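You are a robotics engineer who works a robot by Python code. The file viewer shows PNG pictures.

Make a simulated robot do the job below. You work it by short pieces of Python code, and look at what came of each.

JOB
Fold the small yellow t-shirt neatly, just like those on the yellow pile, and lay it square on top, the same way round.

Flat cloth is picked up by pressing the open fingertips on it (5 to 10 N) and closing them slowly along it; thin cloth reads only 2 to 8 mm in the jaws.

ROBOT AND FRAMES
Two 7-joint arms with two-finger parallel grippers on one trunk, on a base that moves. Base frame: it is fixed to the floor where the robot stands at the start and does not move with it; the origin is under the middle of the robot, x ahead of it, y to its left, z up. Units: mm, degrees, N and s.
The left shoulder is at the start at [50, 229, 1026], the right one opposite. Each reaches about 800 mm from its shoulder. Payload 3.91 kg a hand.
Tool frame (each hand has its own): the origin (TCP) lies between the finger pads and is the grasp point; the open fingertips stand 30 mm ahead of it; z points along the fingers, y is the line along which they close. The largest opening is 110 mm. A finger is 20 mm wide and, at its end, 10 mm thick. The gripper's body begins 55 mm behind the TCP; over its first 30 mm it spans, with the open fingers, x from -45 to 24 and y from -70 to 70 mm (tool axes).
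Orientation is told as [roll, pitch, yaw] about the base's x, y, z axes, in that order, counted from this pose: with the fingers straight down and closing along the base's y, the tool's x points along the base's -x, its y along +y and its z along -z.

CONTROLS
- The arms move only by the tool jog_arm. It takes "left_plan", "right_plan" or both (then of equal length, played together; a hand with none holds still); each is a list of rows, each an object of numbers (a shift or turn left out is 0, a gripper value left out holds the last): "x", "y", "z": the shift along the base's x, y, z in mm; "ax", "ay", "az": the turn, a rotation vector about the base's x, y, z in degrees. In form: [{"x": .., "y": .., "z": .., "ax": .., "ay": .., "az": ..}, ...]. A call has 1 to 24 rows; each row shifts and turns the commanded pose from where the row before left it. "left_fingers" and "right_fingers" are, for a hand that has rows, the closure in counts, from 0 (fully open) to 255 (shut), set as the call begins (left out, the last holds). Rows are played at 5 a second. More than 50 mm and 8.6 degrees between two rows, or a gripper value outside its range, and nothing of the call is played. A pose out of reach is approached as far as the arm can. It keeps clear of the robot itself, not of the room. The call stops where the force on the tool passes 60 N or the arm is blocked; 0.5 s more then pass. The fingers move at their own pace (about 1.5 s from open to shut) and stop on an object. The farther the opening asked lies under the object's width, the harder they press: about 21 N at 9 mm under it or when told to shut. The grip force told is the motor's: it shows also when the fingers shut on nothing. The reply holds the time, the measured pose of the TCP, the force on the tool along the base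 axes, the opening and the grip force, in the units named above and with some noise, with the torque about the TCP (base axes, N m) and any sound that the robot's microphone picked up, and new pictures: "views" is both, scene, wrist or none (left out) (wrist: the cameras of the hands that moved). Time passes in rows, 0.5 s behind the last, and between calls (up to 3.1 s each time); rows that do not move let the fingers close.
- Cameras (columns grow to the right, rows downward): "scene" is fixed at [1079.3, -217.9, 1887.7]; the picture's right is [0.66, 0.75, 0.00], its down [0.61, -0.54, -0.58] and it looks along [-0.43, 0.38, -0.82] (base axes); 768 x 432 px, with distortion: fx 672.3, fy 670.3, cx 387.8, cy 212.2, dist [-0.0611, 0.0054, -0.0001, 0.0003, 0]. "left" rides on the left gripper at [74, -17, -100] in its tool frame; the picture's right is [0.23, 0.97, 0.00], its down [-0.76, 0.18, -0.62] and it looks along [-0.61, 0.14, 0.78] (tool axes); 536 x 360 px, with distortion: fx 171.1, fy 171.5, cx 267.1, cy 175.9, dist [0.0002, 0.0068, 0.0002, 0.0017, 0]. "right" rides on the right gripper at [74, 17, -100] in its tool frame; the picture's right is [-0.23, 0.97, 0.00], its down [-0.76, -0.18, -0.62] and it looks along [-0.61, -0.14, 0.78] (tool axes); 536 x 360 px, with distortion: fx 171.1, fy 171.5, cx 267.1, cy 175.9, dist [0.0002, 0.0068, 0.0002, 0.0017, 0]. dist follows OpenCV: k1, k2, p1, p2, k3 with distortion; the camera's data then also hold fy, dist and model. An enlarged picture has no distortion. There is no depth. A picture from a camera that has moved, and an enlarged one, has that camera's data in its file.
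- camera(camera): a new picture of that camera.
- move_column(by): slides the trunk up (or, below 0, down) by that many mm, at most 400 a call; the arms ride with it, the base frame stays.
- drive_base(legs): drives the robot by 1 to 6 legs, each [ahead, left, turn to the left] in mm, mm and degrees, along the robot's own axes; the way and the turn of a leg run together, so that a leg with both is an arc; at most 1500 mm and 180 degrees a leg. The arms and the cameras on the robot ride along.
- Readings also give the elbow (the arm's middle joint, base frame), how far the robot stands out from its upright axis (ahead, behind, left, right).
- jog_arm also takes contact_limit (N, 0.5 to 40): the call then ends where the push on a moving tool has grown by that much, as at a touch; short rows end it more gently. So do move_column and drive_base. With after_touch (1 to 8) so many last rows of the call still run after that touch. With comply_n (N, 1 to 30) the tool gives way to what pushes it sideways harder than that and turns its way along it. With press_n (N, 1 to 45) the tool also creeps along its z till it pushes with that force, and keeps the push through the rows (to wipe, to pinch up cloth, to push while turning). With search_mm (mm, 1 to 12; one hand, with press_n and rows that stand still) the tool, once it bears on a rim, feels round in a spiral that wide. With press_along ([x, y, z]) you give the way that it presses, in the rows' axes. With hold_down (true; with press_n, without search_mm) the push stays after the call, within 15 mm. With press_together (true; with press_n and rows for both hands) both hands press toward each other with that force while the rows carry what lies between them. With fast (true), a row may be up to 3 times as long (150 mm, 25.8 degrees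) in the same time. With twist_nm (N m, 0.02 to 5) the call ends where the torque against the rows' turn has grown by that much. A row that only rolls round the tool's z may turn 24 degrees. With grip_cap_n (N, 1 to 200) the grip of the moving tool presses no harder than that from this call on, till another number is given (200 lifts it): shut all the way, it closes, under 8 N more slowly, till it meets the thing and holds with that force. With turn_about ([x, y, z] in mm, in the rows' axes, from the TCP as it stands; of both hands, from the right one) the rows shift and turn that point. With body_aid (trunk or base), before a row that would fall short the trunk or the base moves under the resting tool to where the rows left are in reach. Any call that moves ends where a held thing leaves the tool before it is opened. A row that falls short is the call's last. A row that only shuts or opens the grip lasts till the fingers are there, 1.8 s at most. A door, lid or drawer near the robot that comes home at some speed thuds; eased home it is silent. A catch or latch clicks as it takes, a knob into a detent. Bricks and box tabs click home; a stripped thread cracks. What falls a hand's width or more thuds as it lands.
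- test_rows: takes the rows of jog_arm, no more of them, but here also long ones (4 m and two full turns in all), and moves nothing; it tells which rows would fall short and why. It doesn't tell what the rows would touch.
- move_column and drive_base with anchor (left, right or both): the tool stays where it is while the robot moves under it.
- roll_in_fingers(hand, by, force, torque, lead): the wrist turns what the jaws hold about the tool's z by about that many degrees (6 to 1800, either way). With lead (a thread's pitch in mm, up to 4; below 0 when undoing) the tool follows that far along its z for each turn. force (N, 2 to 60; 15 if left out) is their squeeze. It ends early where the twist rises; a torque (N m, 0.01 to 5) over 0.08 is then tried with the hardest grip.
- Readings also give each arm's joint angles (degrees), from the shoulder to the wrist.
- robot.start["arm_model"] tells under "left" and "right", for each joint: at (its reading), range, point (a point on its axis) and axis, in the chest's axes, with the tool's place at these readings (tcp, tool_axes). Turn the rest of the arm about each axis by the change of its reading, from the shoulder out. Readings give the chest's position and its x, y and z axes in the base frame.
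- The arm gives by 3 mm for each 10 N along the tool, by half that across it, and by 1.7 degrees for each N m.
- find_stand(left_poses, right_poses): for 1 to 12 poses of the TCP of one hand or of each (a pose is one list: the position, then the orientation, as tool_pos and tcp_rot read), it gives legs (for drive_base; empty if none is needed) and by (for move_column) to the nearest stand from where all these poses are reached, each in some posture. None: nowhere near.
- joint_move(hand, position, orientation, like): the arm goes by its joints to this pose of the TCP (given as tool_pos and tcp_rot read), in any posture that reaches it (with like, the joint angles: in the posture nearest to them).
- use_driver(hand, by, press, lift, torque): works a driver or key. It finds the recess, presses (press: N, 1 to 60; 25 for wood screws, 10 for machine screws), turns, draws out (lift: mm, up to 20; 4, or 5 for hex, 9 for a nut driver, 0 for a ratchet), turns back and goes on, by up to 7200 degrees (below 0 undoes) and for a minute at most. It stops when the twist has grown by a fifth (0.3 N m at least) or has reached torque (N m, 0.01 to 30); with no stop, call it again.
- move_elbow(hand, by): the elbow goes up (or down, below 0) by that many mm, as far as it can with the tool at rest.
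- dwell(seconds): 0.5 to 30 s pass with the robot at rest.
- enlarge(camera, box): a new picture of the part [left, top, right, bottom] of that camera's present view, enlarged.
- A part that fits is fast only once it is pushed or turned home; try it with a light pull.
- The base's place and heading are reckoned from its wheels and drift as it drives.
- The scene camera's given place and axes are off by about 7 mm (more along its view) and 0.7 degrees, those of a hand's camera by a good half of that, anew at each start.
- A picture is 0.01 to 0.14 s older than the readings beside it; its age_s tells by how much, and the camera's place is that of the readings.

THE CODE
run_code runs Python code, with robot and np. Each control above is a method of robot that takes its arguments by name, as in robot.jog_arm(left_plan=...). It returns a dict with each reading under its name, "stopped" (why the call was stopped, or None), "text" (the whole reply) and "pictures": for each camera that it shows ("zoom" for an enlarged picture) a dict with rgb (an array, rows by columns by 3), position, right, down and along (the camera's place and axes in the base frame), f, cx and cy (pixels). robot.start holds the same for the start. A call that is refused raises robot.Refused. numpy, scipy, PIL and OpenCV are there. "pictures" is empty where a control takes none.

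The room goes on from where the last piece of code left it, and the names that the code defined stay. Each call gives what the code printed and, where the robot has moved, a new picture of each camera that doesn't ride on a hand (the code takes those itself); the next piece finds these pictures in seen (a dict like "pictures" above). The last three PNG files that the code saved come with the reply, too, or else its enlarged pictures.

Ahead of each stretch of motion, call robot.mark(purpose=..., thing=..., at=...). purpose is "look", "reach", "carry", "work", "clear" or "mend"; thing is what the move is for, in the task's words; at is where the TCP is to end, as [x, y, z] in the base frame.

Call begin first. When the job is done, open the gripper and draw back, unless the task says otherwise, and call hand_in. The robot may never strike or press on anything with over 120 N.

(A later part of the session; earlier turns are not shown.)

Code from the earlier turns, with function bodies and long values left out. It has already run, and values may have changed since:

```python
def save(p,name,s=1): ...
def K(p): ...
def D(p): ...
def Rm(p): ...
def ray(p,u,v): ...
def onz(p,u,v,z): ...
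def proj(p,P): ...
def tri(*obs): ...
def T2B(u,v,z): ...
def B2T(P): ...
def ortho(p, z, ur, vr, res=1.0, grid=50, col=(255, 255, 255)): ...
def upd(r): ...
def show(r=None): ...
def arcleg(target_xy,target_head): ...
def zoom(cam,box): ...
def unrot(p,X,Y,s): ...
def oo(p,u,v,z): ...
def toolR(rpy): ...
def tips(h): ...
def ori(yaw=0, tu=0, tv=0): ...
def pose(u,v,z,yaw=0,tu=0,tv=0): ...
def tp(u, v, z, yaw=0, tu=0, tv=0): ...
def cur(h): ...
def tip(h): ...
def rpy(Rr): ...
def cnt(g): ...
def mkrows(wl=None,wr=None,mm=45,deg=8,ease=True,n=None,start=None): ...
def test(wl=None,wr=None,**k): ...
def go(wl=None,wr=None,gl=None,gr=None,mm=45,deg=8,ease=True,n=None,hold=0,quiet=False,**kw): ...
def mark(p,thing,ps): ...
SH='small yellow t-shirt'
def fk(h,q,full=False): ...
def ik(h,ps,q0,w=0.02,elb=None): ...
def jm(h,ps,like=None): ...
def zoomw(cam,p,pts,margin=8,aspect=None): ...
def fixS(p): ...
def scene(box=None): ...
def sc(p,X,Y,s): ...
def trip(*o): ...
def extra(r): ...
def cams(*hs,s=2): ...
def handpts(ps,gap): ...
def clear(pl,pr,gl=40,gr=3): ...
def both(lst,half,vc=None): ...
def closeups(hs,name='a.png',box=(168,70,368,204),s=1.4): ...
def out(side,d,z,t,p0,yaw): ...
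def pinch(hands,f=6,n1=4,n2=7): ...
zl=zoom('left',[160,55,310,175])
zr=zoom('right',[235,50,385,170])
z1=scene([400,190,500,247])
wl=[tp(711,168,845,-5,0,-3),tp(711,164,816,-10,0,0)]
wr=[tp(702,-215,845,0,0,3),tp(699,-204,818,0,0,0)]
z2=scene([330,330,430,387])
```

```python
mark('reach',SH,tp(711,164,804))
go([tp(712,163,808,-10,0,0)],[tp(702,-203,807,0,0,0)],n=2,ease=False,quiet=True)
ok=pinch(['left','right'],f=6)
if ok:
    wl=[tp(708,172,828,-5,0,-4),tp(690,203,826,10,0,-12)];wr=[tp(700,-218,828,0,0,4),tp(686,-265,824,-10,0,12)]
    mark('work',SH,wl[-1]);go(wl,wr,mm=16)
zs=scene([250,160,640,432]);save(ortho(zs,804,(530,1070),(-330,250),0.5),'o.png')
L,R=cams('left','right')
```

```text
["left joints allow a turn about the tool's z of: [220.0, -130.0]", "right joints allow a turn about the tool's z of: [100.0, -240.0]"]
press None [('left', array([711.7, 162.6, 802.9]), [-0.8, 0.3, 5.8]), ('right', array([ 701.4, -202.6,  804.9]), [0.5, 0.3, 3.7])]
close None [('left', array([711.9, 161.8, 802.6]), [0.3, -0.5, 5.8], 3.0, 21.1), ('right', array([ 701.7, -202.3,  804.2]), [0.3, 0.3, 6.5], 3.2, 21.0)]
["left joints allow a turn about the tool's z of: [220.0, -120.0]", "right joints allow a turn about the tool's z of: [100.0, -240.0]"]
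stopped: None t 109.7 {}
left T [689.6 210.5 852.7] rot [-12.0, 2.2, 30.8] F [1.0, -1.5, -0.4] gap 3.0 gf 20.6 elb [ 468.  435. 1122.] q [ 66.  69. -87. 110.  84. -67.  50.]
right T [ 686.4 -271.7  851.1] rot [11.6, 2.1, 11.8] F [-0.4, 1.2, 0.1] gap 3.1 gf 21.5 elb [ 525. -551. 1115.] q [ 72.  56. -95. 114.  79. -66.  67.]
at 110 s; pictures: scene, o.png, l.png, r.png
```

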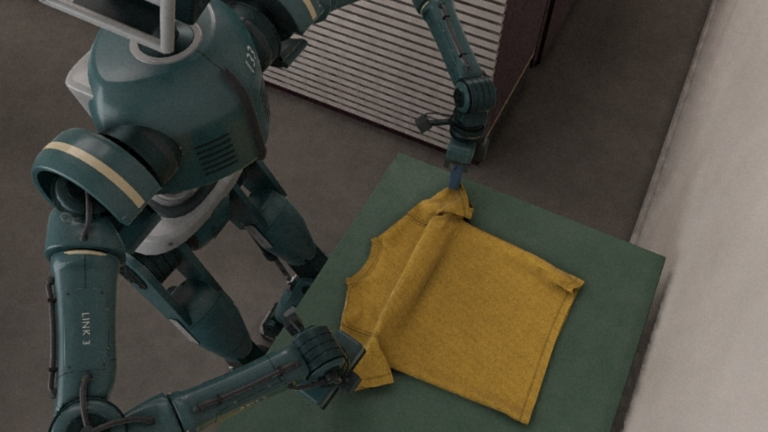

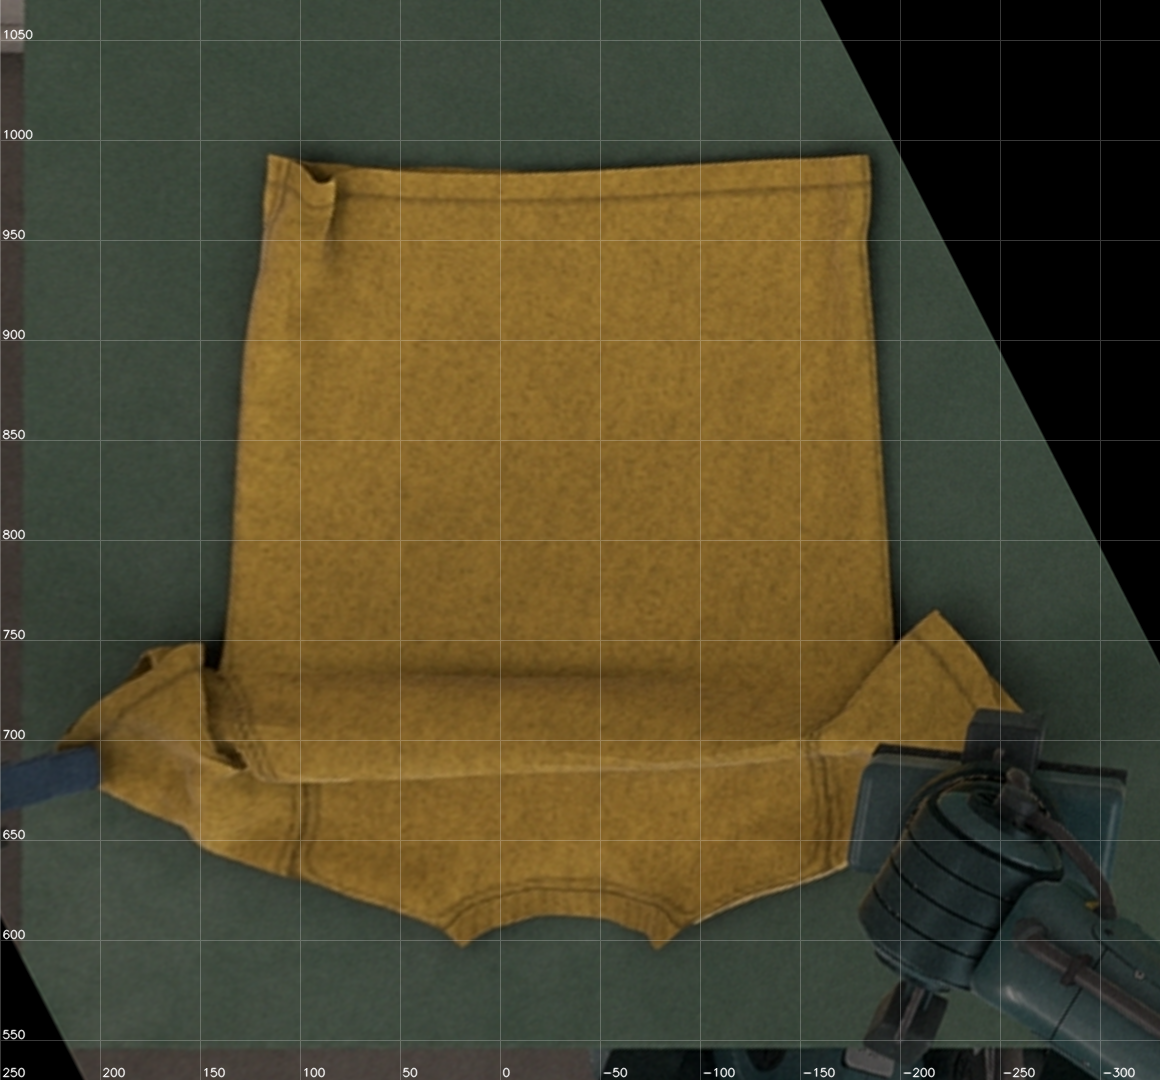

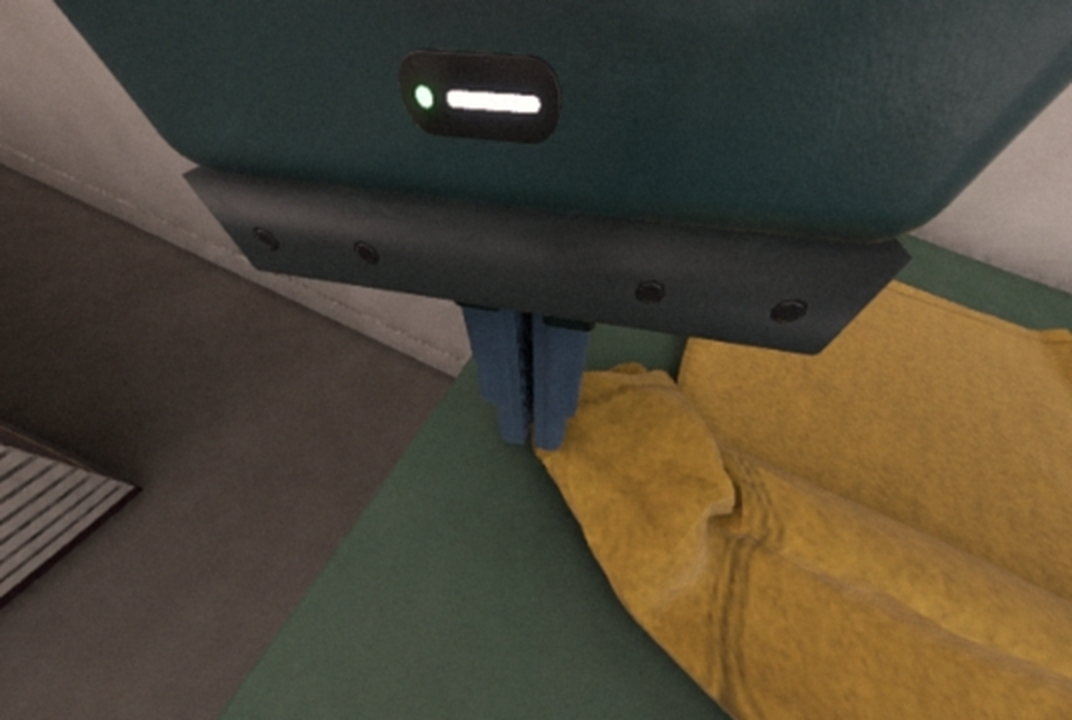

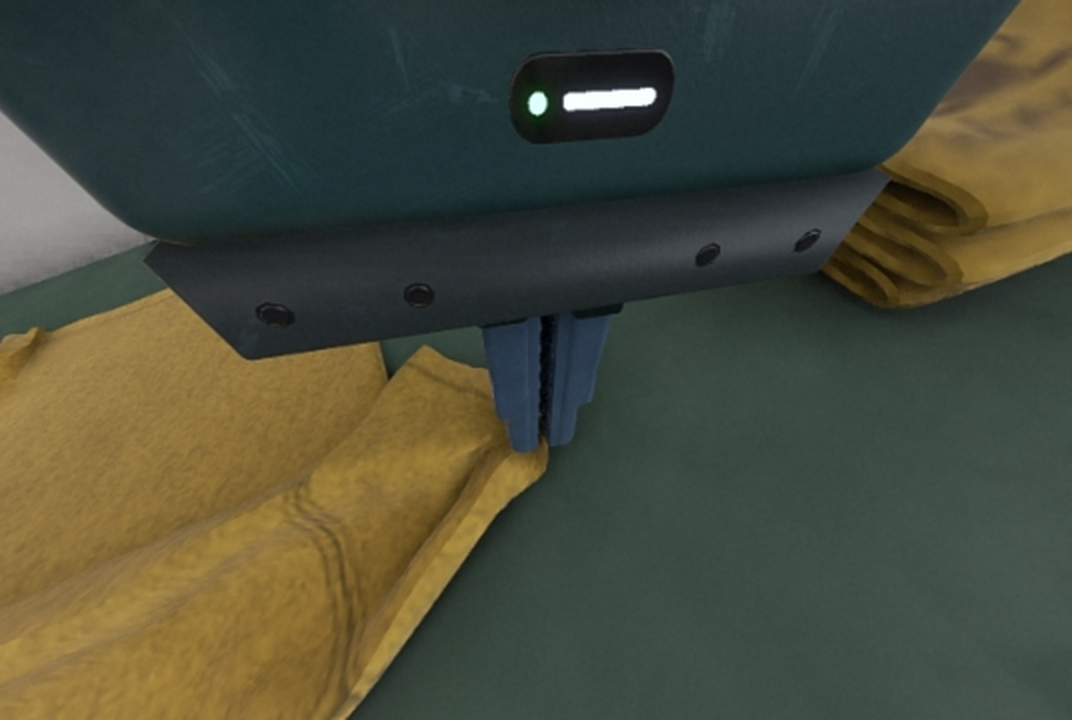

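```python
mark('clear',SH,tp(686,205,809))
go([tp(686,203,809,10,0,-20)],[tp(682,-265,807,-10,0,20)],mm=12,quiet=True)
go([tp(686,211,811,10,0,-20)],[tp(682,-273,809,-10,0,20)],gl=22,gr=22,n=2,ease=False,quiet=True)
wl=[tp(680,205,850,-5,0,-15),tp(650,140,865,-45,0,-8),tp(634,108,850,-68,0,-5)]
wr=[tp(678,-267,850,5,0,15),tp(650,-200,865,45,0,8),tp(634,-168,850,68,0,5)]
rr=test(wl+[tp(634,108,803,-68,0,-5),tp(580,108,812,-68,5,-8)],wr+[tp(634,-168,803,68,0,5),tp(580,-168,812,68,5,8)])
mark('reach',SH,wl[-1]);go(wl,wr,gl=38,gr=38,mm=30)
zs=scene([250,160,640,432]);save(ortho(zs,804,(530,1070),(-330,250),0.5),'o.png')
L,R=cams('left','right')
```

```text
["left joints allow a turn about the tool's z of: [210.0, -130.0]", "right joints allow a turn about the tool's z of: [110.0, -230.0]"]
["left joints allow a turn about the tool's z of: [210.0, -130.0]", "right joints allow a turn about the tool's z of: [110.0, -230.0]"]
14 rows: every row is in reach
["left joints allow a turn about the tool's z of: [180.0, -170.0]", "right joints allow a turn about the tool's z of: [160.0, -190.0]"]
stopped: None t 114.3 {}
left T [633.3 110.6 880. ] rot [-1.9, -4.7, -46.7] F [0.5, -0.1, 0.1] gap 38.0 gf 0.2 elb [ 521.  403. 1113.] q [ 70.  57. -91. 127.  73. -78.   3.]
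right T [ 634.5 -170.3  880.1] rot [1.9, -4.6, 89.4] F [0.2, 0.1, 0.4] gap 38.1 gf 0.0 elb [ 597. -480. 1125.] q [  80.   38. -100.  122.   74.  -76.   18.]
at 114 s; pictures: scene, o.png, l.png, r.png
```

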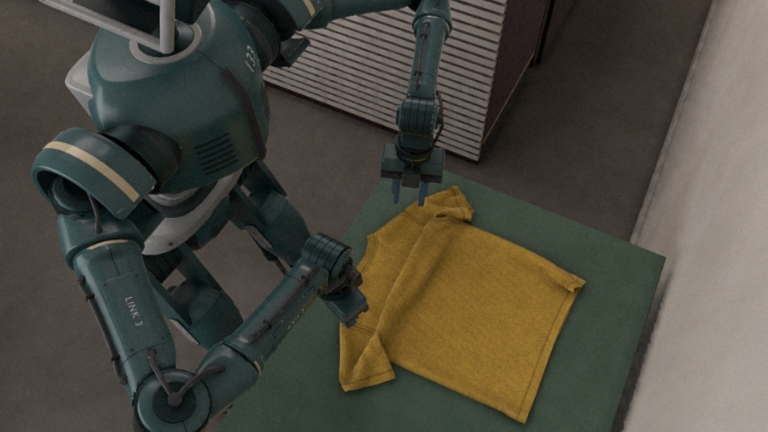

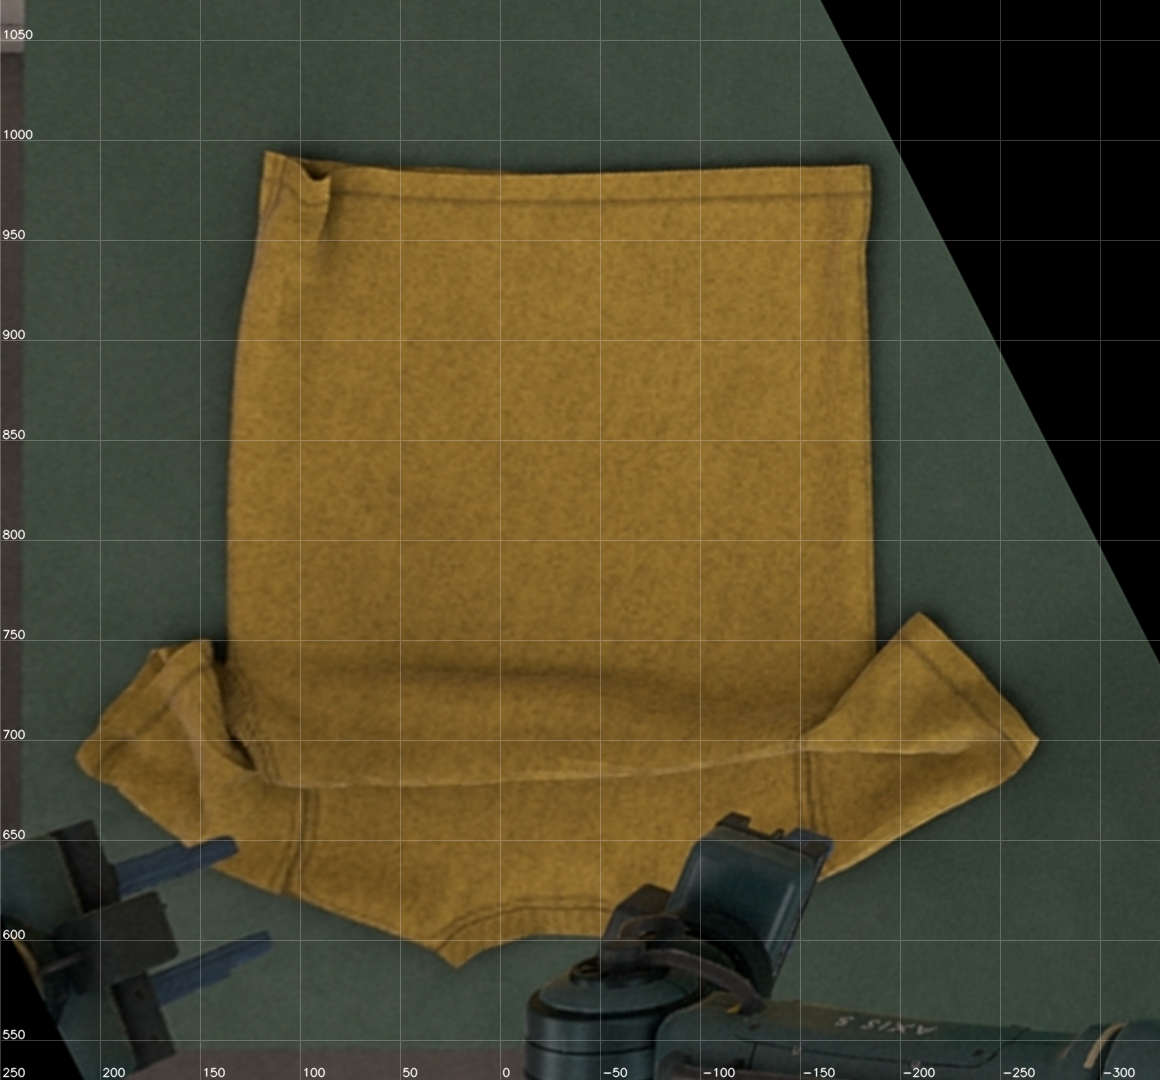

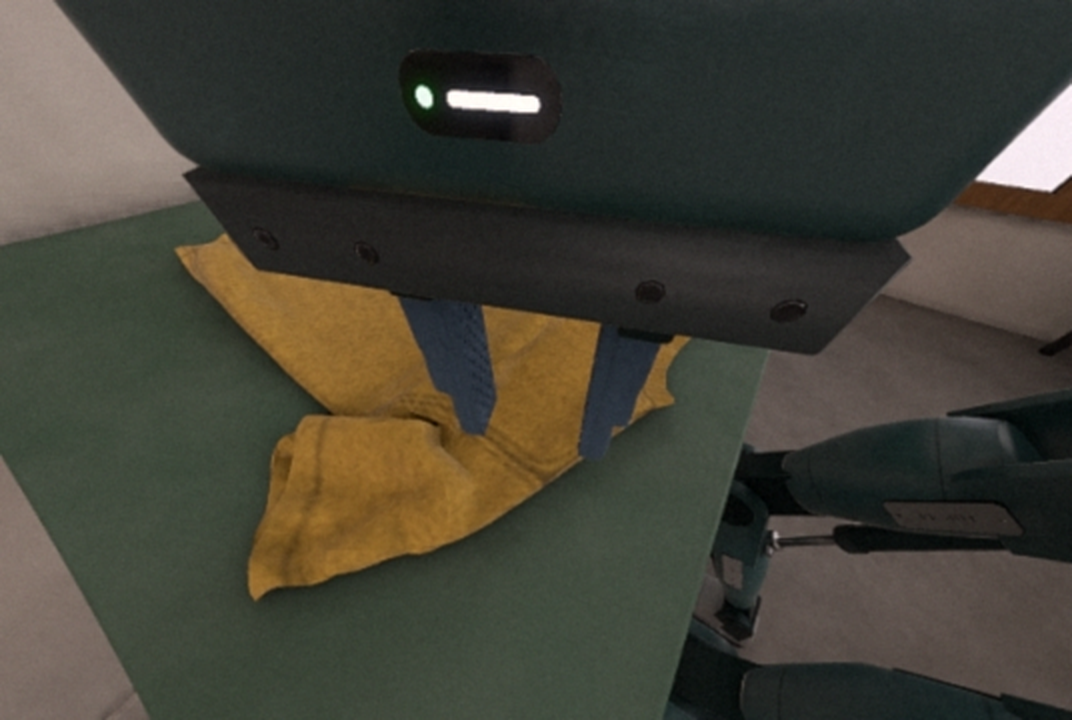

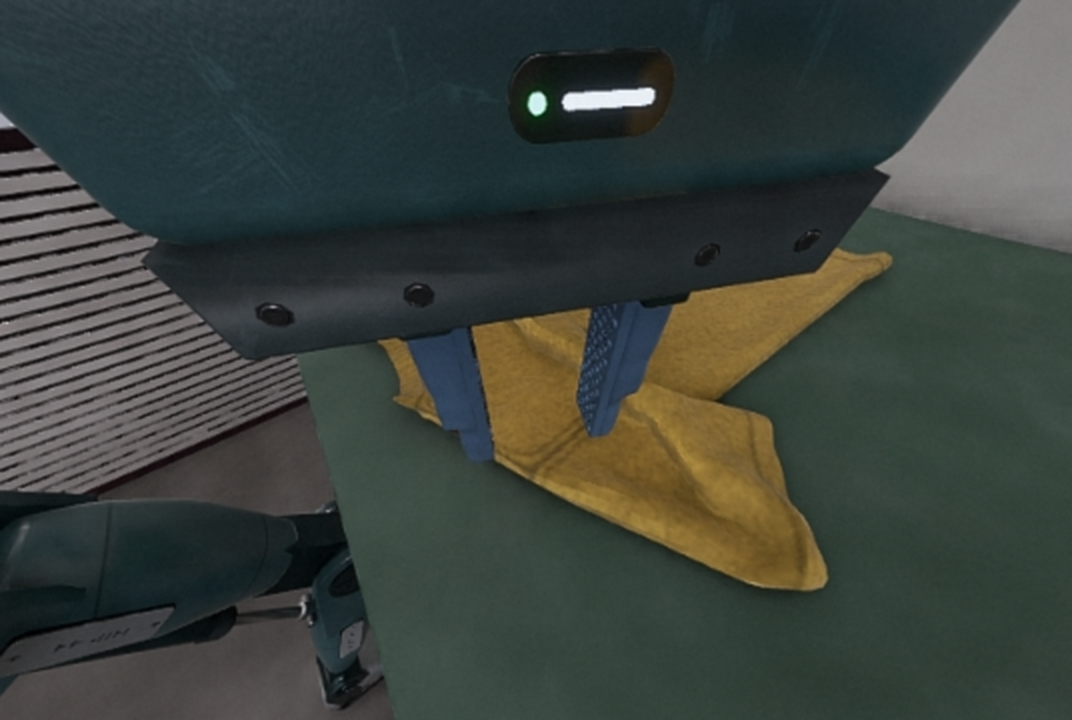

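```python
print(B2T(onz(*unrot(L,545,484,2),804)).round(1),B2T(onz(*unrot(R,533,477,2),804)).round(1))
wl=[tp(624,107,808,-68,0,-5)];wr=[tp(629,-165,806,68,0,5)]
mark('reach',SH,wl[-1]);go(wl,wr,mm=20,quiet=True)
zz=closeups(['left','right'])
```

```text
[622.5 111.6 804. ] [ 627.  -171.1  804. ]
["left joints allow a turn about the tool's z of: [180.0, -170.0]", "right joints allow a turn about the tool's z of: [160.0, -200.0]"]
at 115 s; pictures: scene, a.png
```

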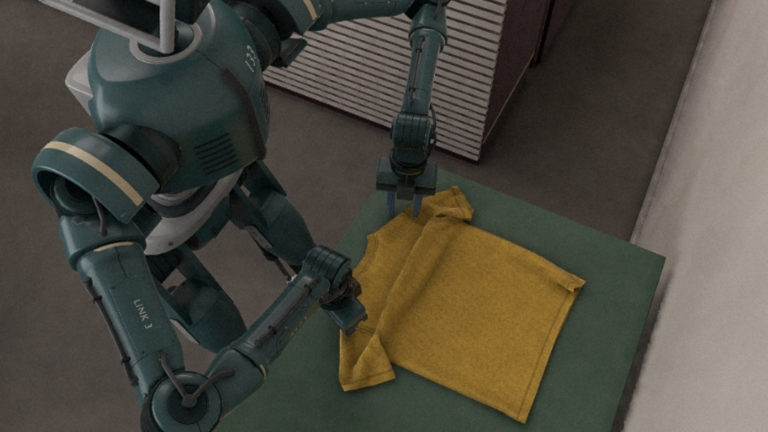

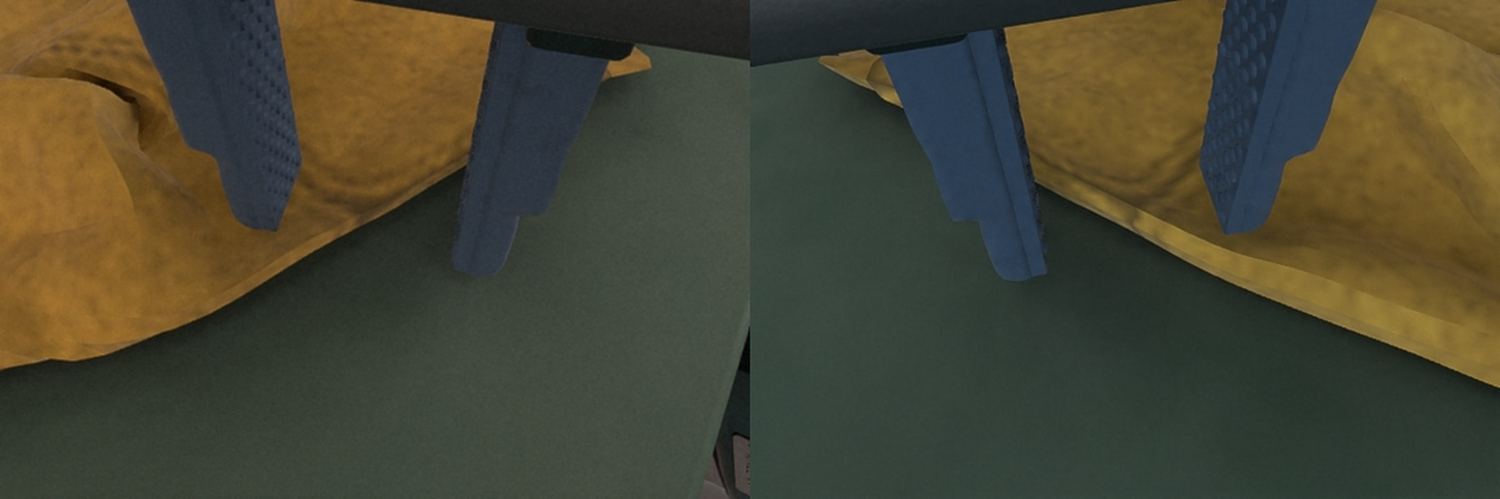

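```python
wl=[tp(626,107,806,-102,0,-5)];wr=[tp(631,-165,804,102,0,5)]
mark('reach',SH,wl[-1]);go([tp(625,107,811,-90,0,-5)]+wl,[tp(630,-165,809,90,0,5)]+wr,mm=20,quiet=True)
ok=pinch(['left','right'],f=6)
if ok:
    wl=[tp(615,108,816,-102,4,-5),tp(572,108,812,-102,10,-5)];wr=[tp(618,-166,814,102,4,5),tp(572,-166,810,102,10,5)]
    mark('work',SH,wl[-1]);go(wl,wr,mm=14)
zs=scene([250,160,640,432]);save(ortho(zs,804,(500,1040),(-330,250),0.5),'o.png')
L,R=cams('left','right')
```

```text
["left joints allow a turn about the tool's z of: [150.0, -210.0]", "right joints allow a turn about the tool's z of: [220.0, -160.0]"]
press None [('left', array([626.1, 107.4, 802.5]), [-0.9, 0.7, 6.5]), ('right', array([ 630.6, -165.2,  799.9]), [0.3, -0.9, 5.9])]
close None [('left', array([626.4, 106.7, 802.8]), [0.6, -0.7, 4.0], 2.6, 21.3), ('right', array([ 631.2, -164.5,  800.4]), [0.3, -0.8, 7.4], 2.3, 21.0)]
["left joints allow a turn about the tool's z of: [180.0, -200.0]", "right joints allow a turn about the tool's z of: [230.0, -210.0]"]
stopped: None t 122.2 {}
left T [566.7 111.1 839.4] rot [10.3, -2.8, -81.1] F [0.5, -0.2, 0.1] gap 2.5 gf 20.9 elb [ 491.  417. 1095.] q [  62.   62. -101.  141.   44.  -73.  -16.]
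right T [ 566.3 -169.   836.7] rot [-10.2, -3.1, 123.5] F [0.2, 0.3, -0.1] gap 2.2 gf 21.1 elb [ 594. -472. 1094.] q [  74.   36. -112.  135.   47.  -76.    5.]
at 122 s; pictures: scene, o.png, l.png, r.png
```

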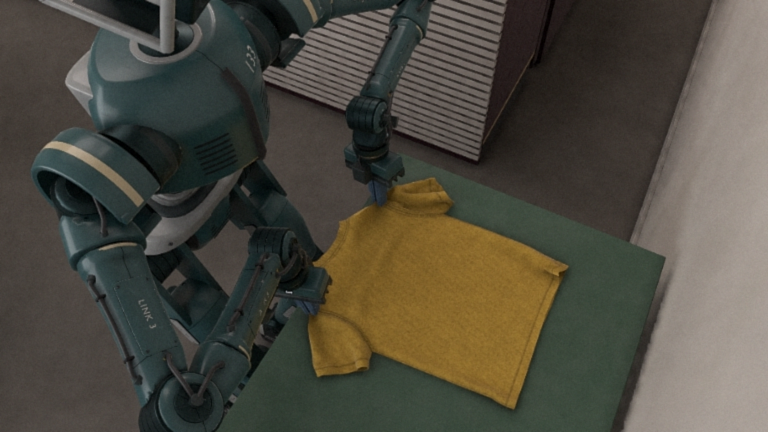

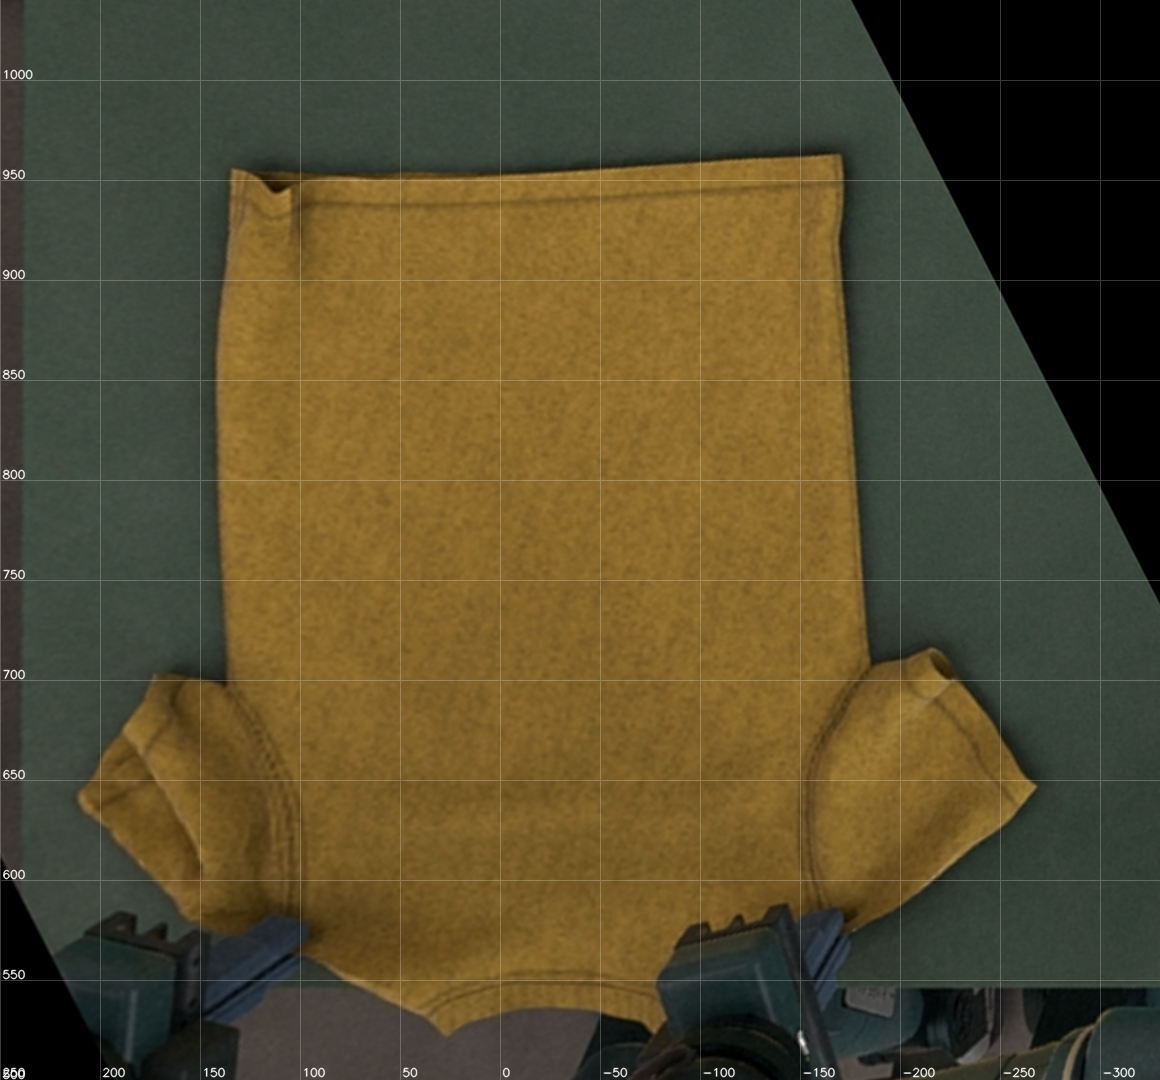

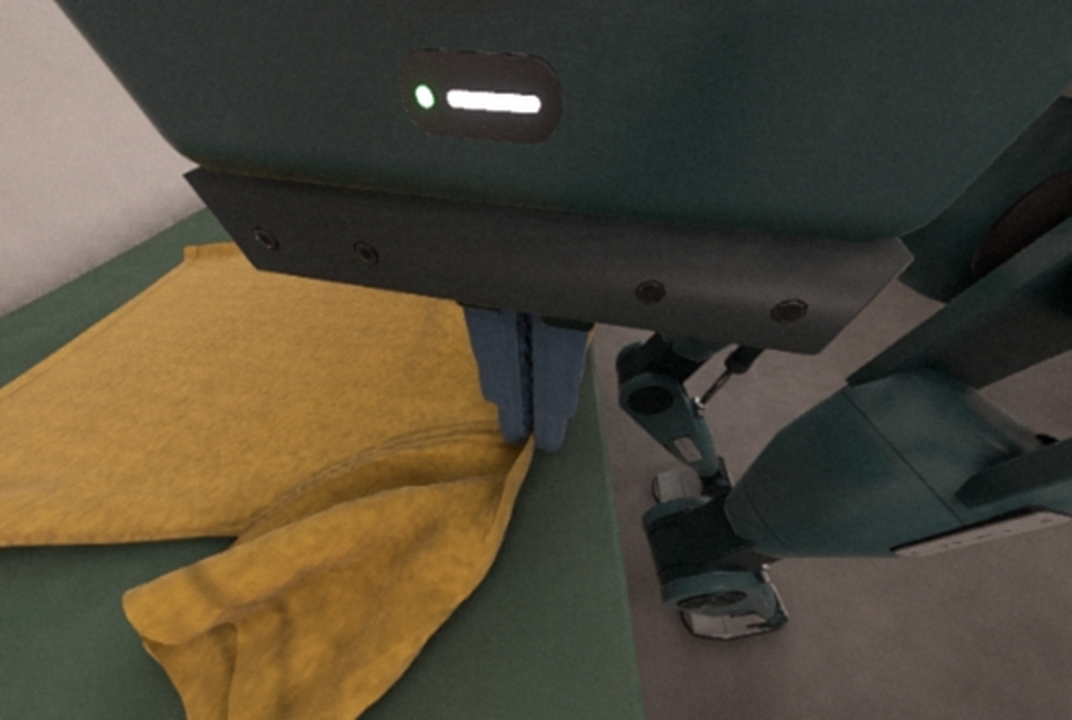

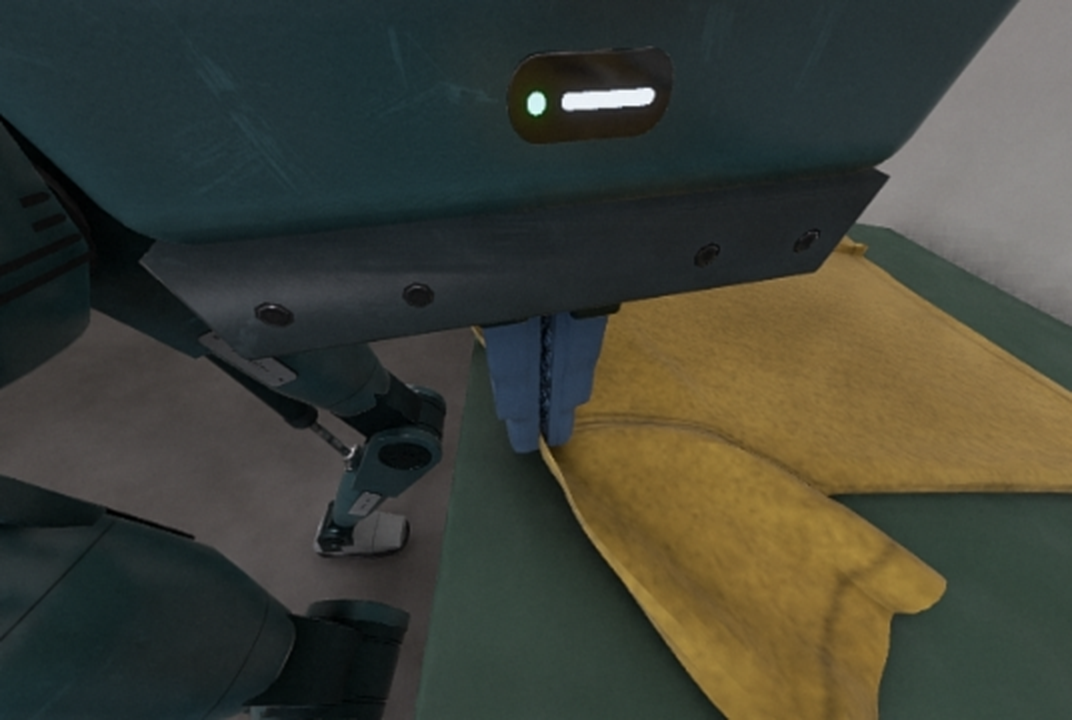

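```python
mark('clear',SH,tp(566,108,811))
go([tp(566,109,811,-102,12,-5)],[tp(566,-167,809,102,12,5)],gl=22,gr=22,n=2,ease=False,quiet=True)
wl=[tp(570,115,850,-95,10,-5),tp(620,175,865,-55,3,-2),tp(652,200,850,-31,0,0)]
wr=[tp(570,-173,850,95,10,5),tp(622,-232,865,58,3,2),tp(658,-258,850,36,0,0)]
mark('reach',SH,wl[-1]);go(wl,wr,gl=38,gr=38,mm=30,quiet=True)
zs=scene([250,160,640,432]);save(ortho(zs,804,(500,1040),(-330,250),0.5),'o.png')
zl=zoom('left',[150,20,370,180]);zr=zoom('right',[166,20,386,180])
save(np.hstack([np.rot90(zl['rgb'],2),np.rot90(zr['rgb'],2)]),'a.png',1.5)
save(np.hstack([ortho(zl,805,(590,730),(120,250),0.3),ortho(zr,805,(590,730),(-310,-180),0.3)]),'b.png')
```

```text
["left joints allow a turn about the tool's z of: [180.0, -270.0]", "right joints allow a turn about the tool's z of: [230.0, -210.0]"]
['left hand out of reach, approached as far as the arm can: row 1 (row 1: joint 4 at its end (1 is at the shoulder); short by 7.0 mm and 1.0 degrees)', "left joints allow a turn about the tool's z of: [180.0, -260.0]", "right joints allow a turn about the tool's z of: [220.0, -220.0]"]
at 124 s; pictures: scene, o.png, a.png, b.png
```

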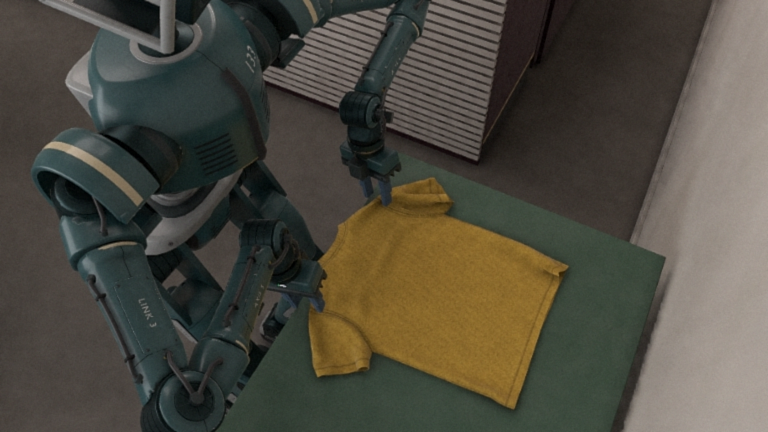

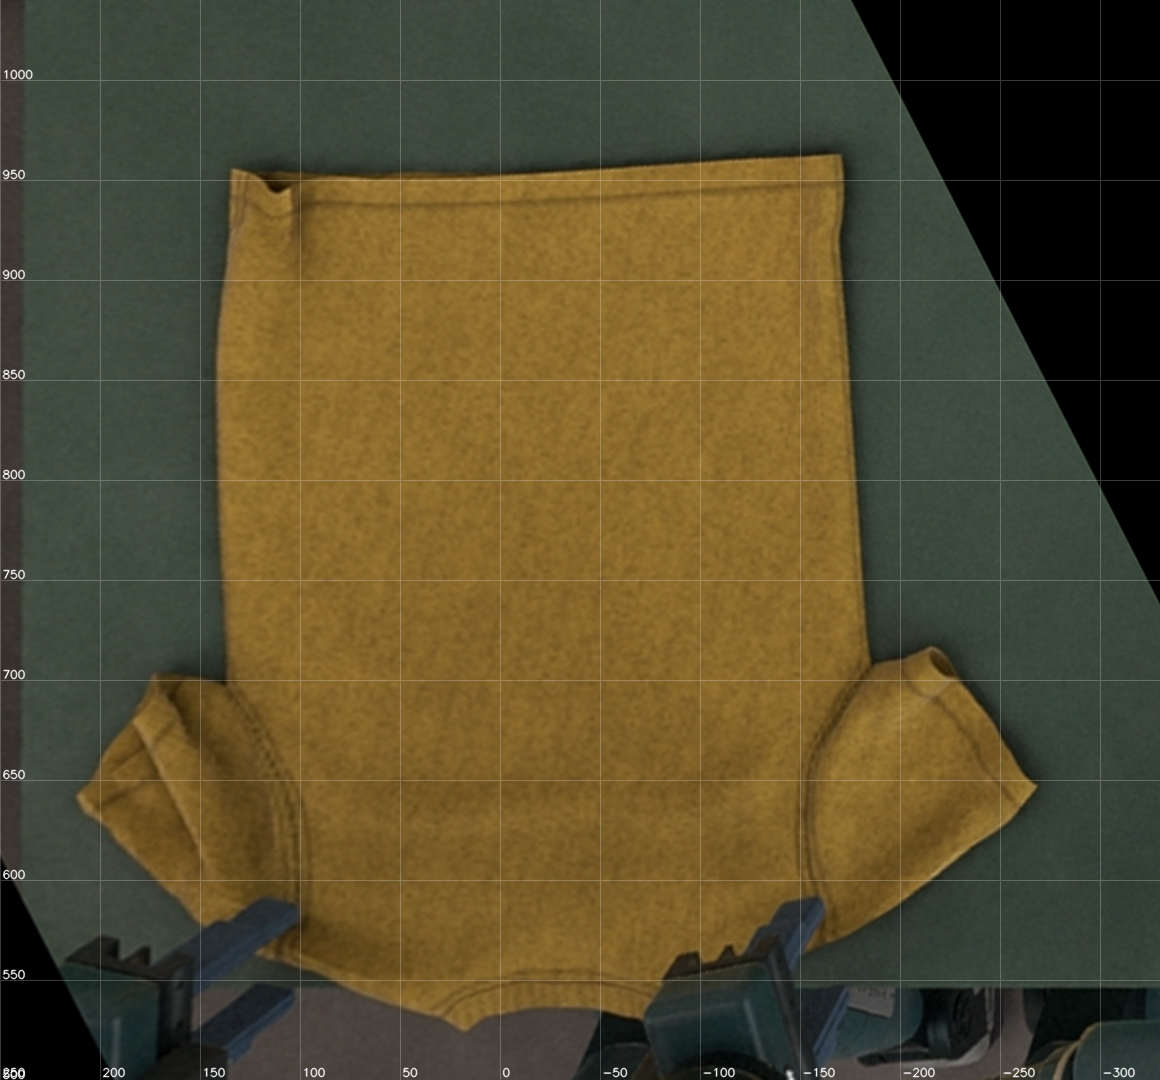

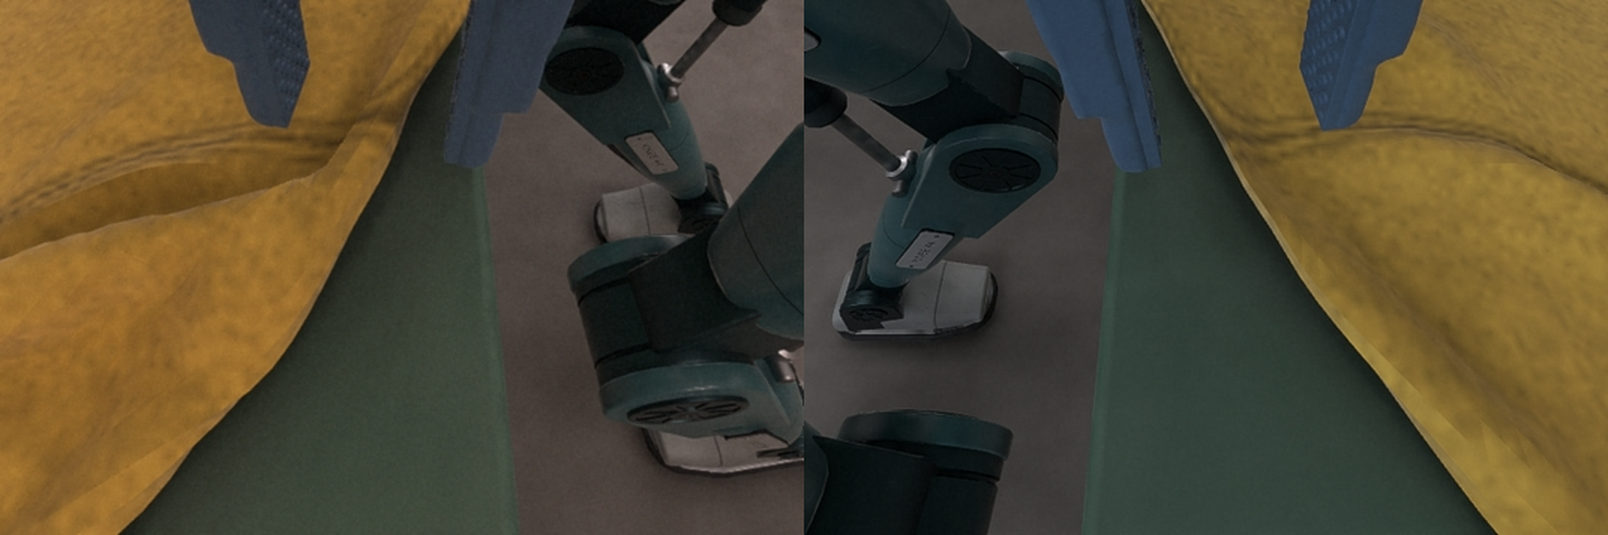

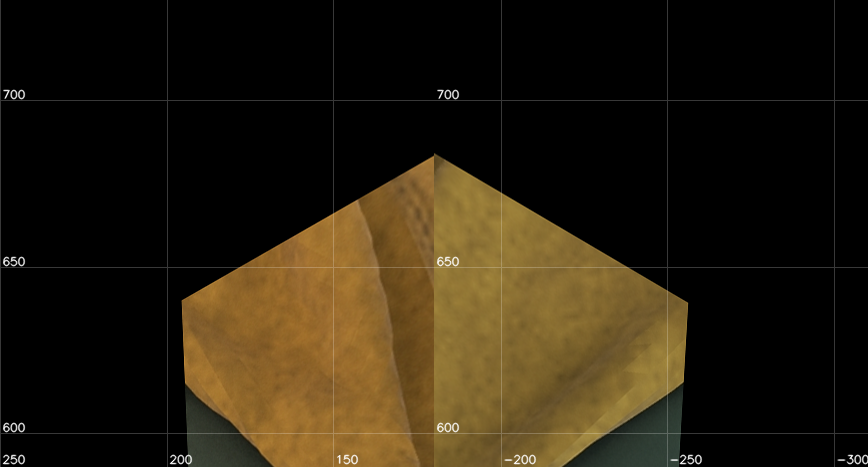

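```python
show()
wl=[tp(582,120,848,-92,2,-3),tp(622,175,865,-55,0,-1),tp(652,200,850,-31,0,0)]
wr=[tp(582,-178,848,92,2,3),tp(624,-232,865,58,0,1),tp(658,-258,850,36,0,0)]
rr=test(wl,wr,mm=30)
if 'every row' in rr['text']:
    mark('reach',SH,wl[-1]);go(wl,wr,gl=38,gr=38,mm=30)
    zs=scene([250,160,640,432]);save(ortho(zs,804,(500,1040),(-330,250),0.5),'o.png')
    zl=zoom('left',[150,20,370,180]);zr=zoom('right',[166,20,386,180])
    save(np.hstack([np.rot90(zl['rgb'],2),np.rot90(zr['rgb'],2)]),'a.png',1.5)
    save(np.hstack([ortho(zl,805,(590,730),(120,250),0.3),ortho(zr,805,(590,730),(-310,-180),0.3)]),'b.png')
```

```text
left T [561.2 112.  846.1] rot [12.6, -2.6, -80.0] F [0.1, -0.2, -0.1] gap 37.5 gf 0.1 elb [ 486.  419. 1095.] q [  61.   63. -101.  144.   40.  -75.  -12.]
right T [ 560.4 -170.4  852.3] rot [-12.2, -2.6, 121.6] F [0.0, 0.1, -0.1] gap 38.2 gf 0.1 elb [ 597. -471. 1098.] q [  75.   36. -112.  139.   46.  -80.   10.]
11 rows: every row is in reach
["left joints allow a turn about the tool's z of: [200.0, -150.0]", "right joints allow a turn about the tool's z of: [140.0, -210.0]"]
stopped: None t 126.8 {}
left T [651.8 200.  880.3] rot [-0.2, 0.0, -9.6] F [0.1, -0.2, 0.1] gap 37.5 gf 0.1 elb [ 472.  434. 1129.] q [ 69.  68. -88. 123.  74. -80.  25.]
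right T [ 658.2 -258.3  880.3] rot [0.2, -0.3, 57.0] F [0.0, 0.2, 0.1] gap 38.2 gf 0.1 elb [ 551. -534. 1130.] q [ 78.  51. -98. 122.  75. -79.  37.]
at 127 s; pictures: scene, o.png, a.png, b.png
```

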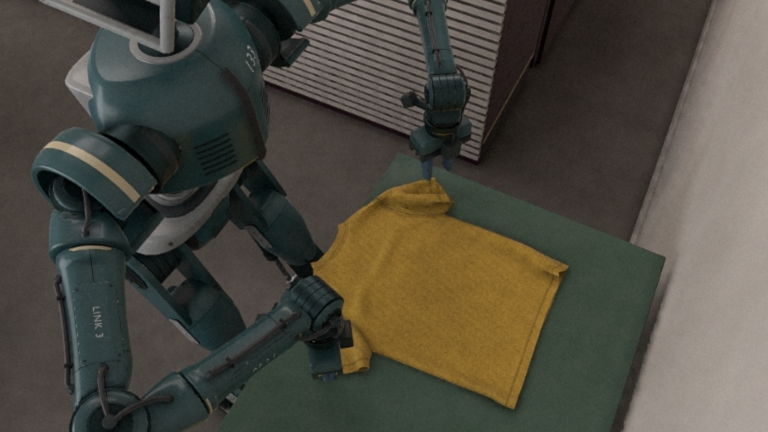

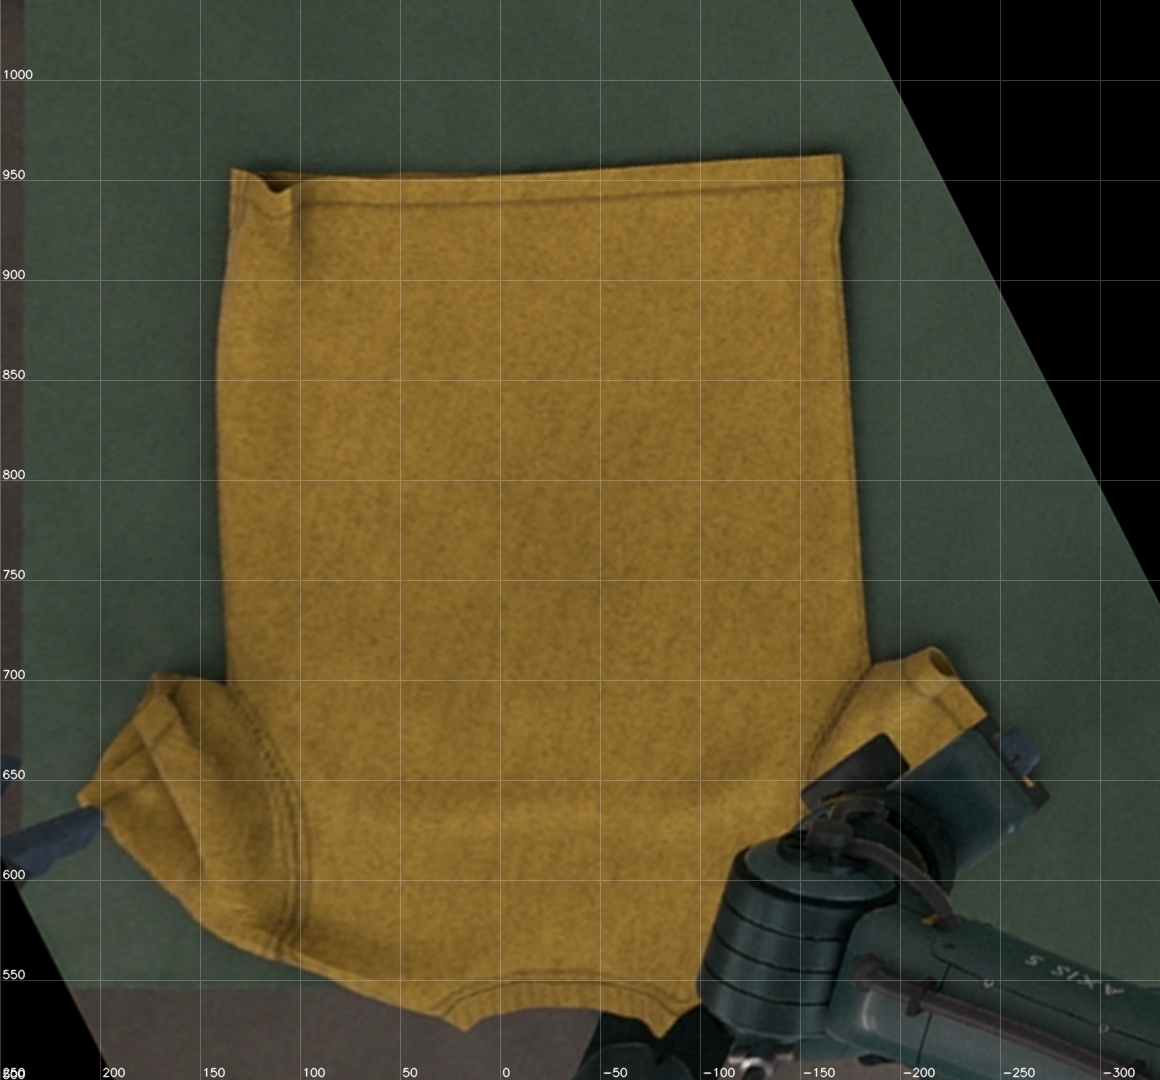

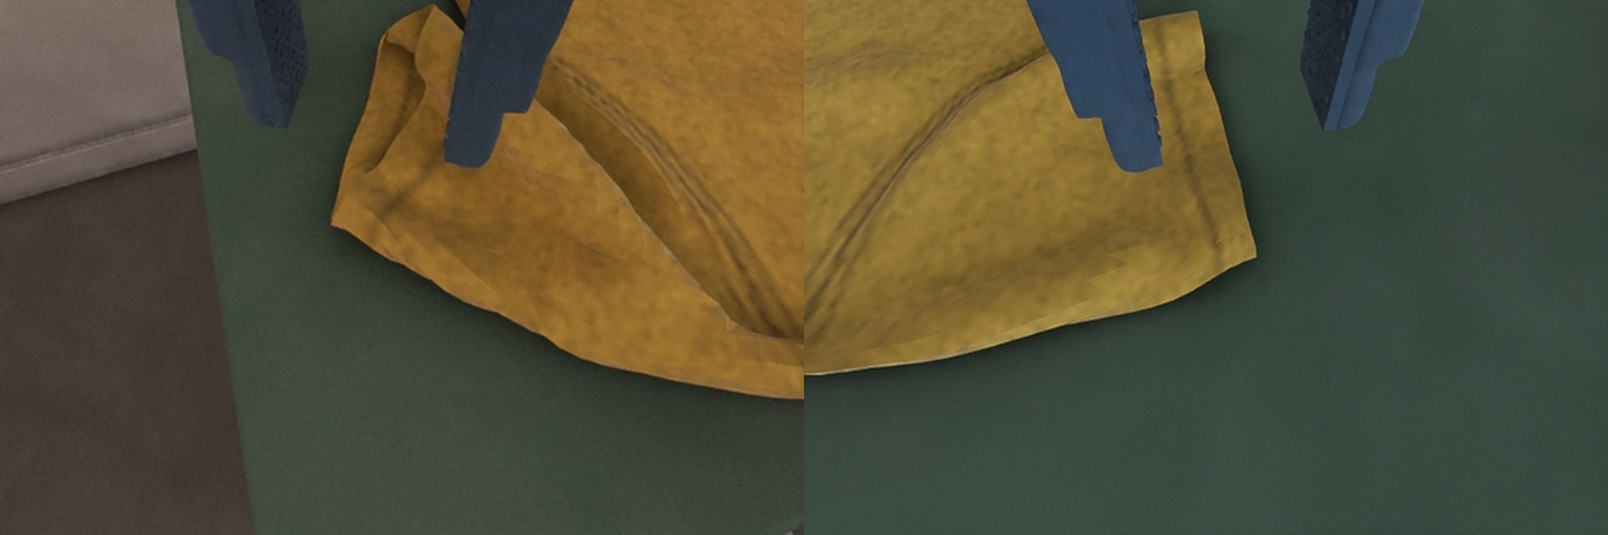

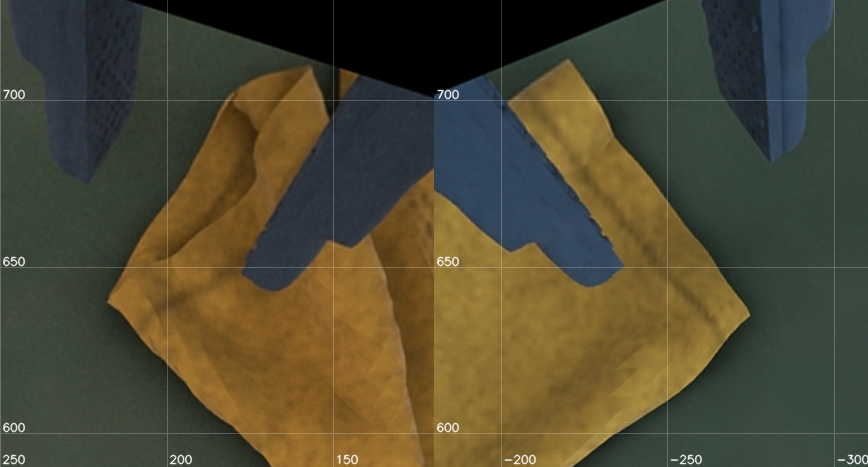

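```python
wl=[tp(651,202,807,-31,0,0)];wr=[tp(653,-259,805,36,0,0)]
mark('reach',SH,wl[-1]);go(wl,wr,mm=20,quiet=True)
zz=closeups(['left','right'],'a.png')
ok=pinch(['left','right'],f=6)
zz=closeups(['left','right'],'b.png')
```

```text
["left joints allow a turn about the tool's z of: [200.0, -150.0]", "right joints allow a turn about the tool's z of: [140.0, -210.0]"]
press None [('left', array([651. , 201.8, 802.6]), [-0.8, 0.1, 6.4]), ('right', array([ 653. , -258.5,  800.1]), [0.5, -1.1, 6.4])]
close None [('left', array([651.2, 201. , 802.7]), [1.0, -0.9, 6.0], 3.2, 20.9), ('right', array([ 653.1, -257.8,  800.1]), [-1.2, 0.4, 7.0], 3.3, 21.1)]
at 131 s; pictures: scene, a.png, b.png
```

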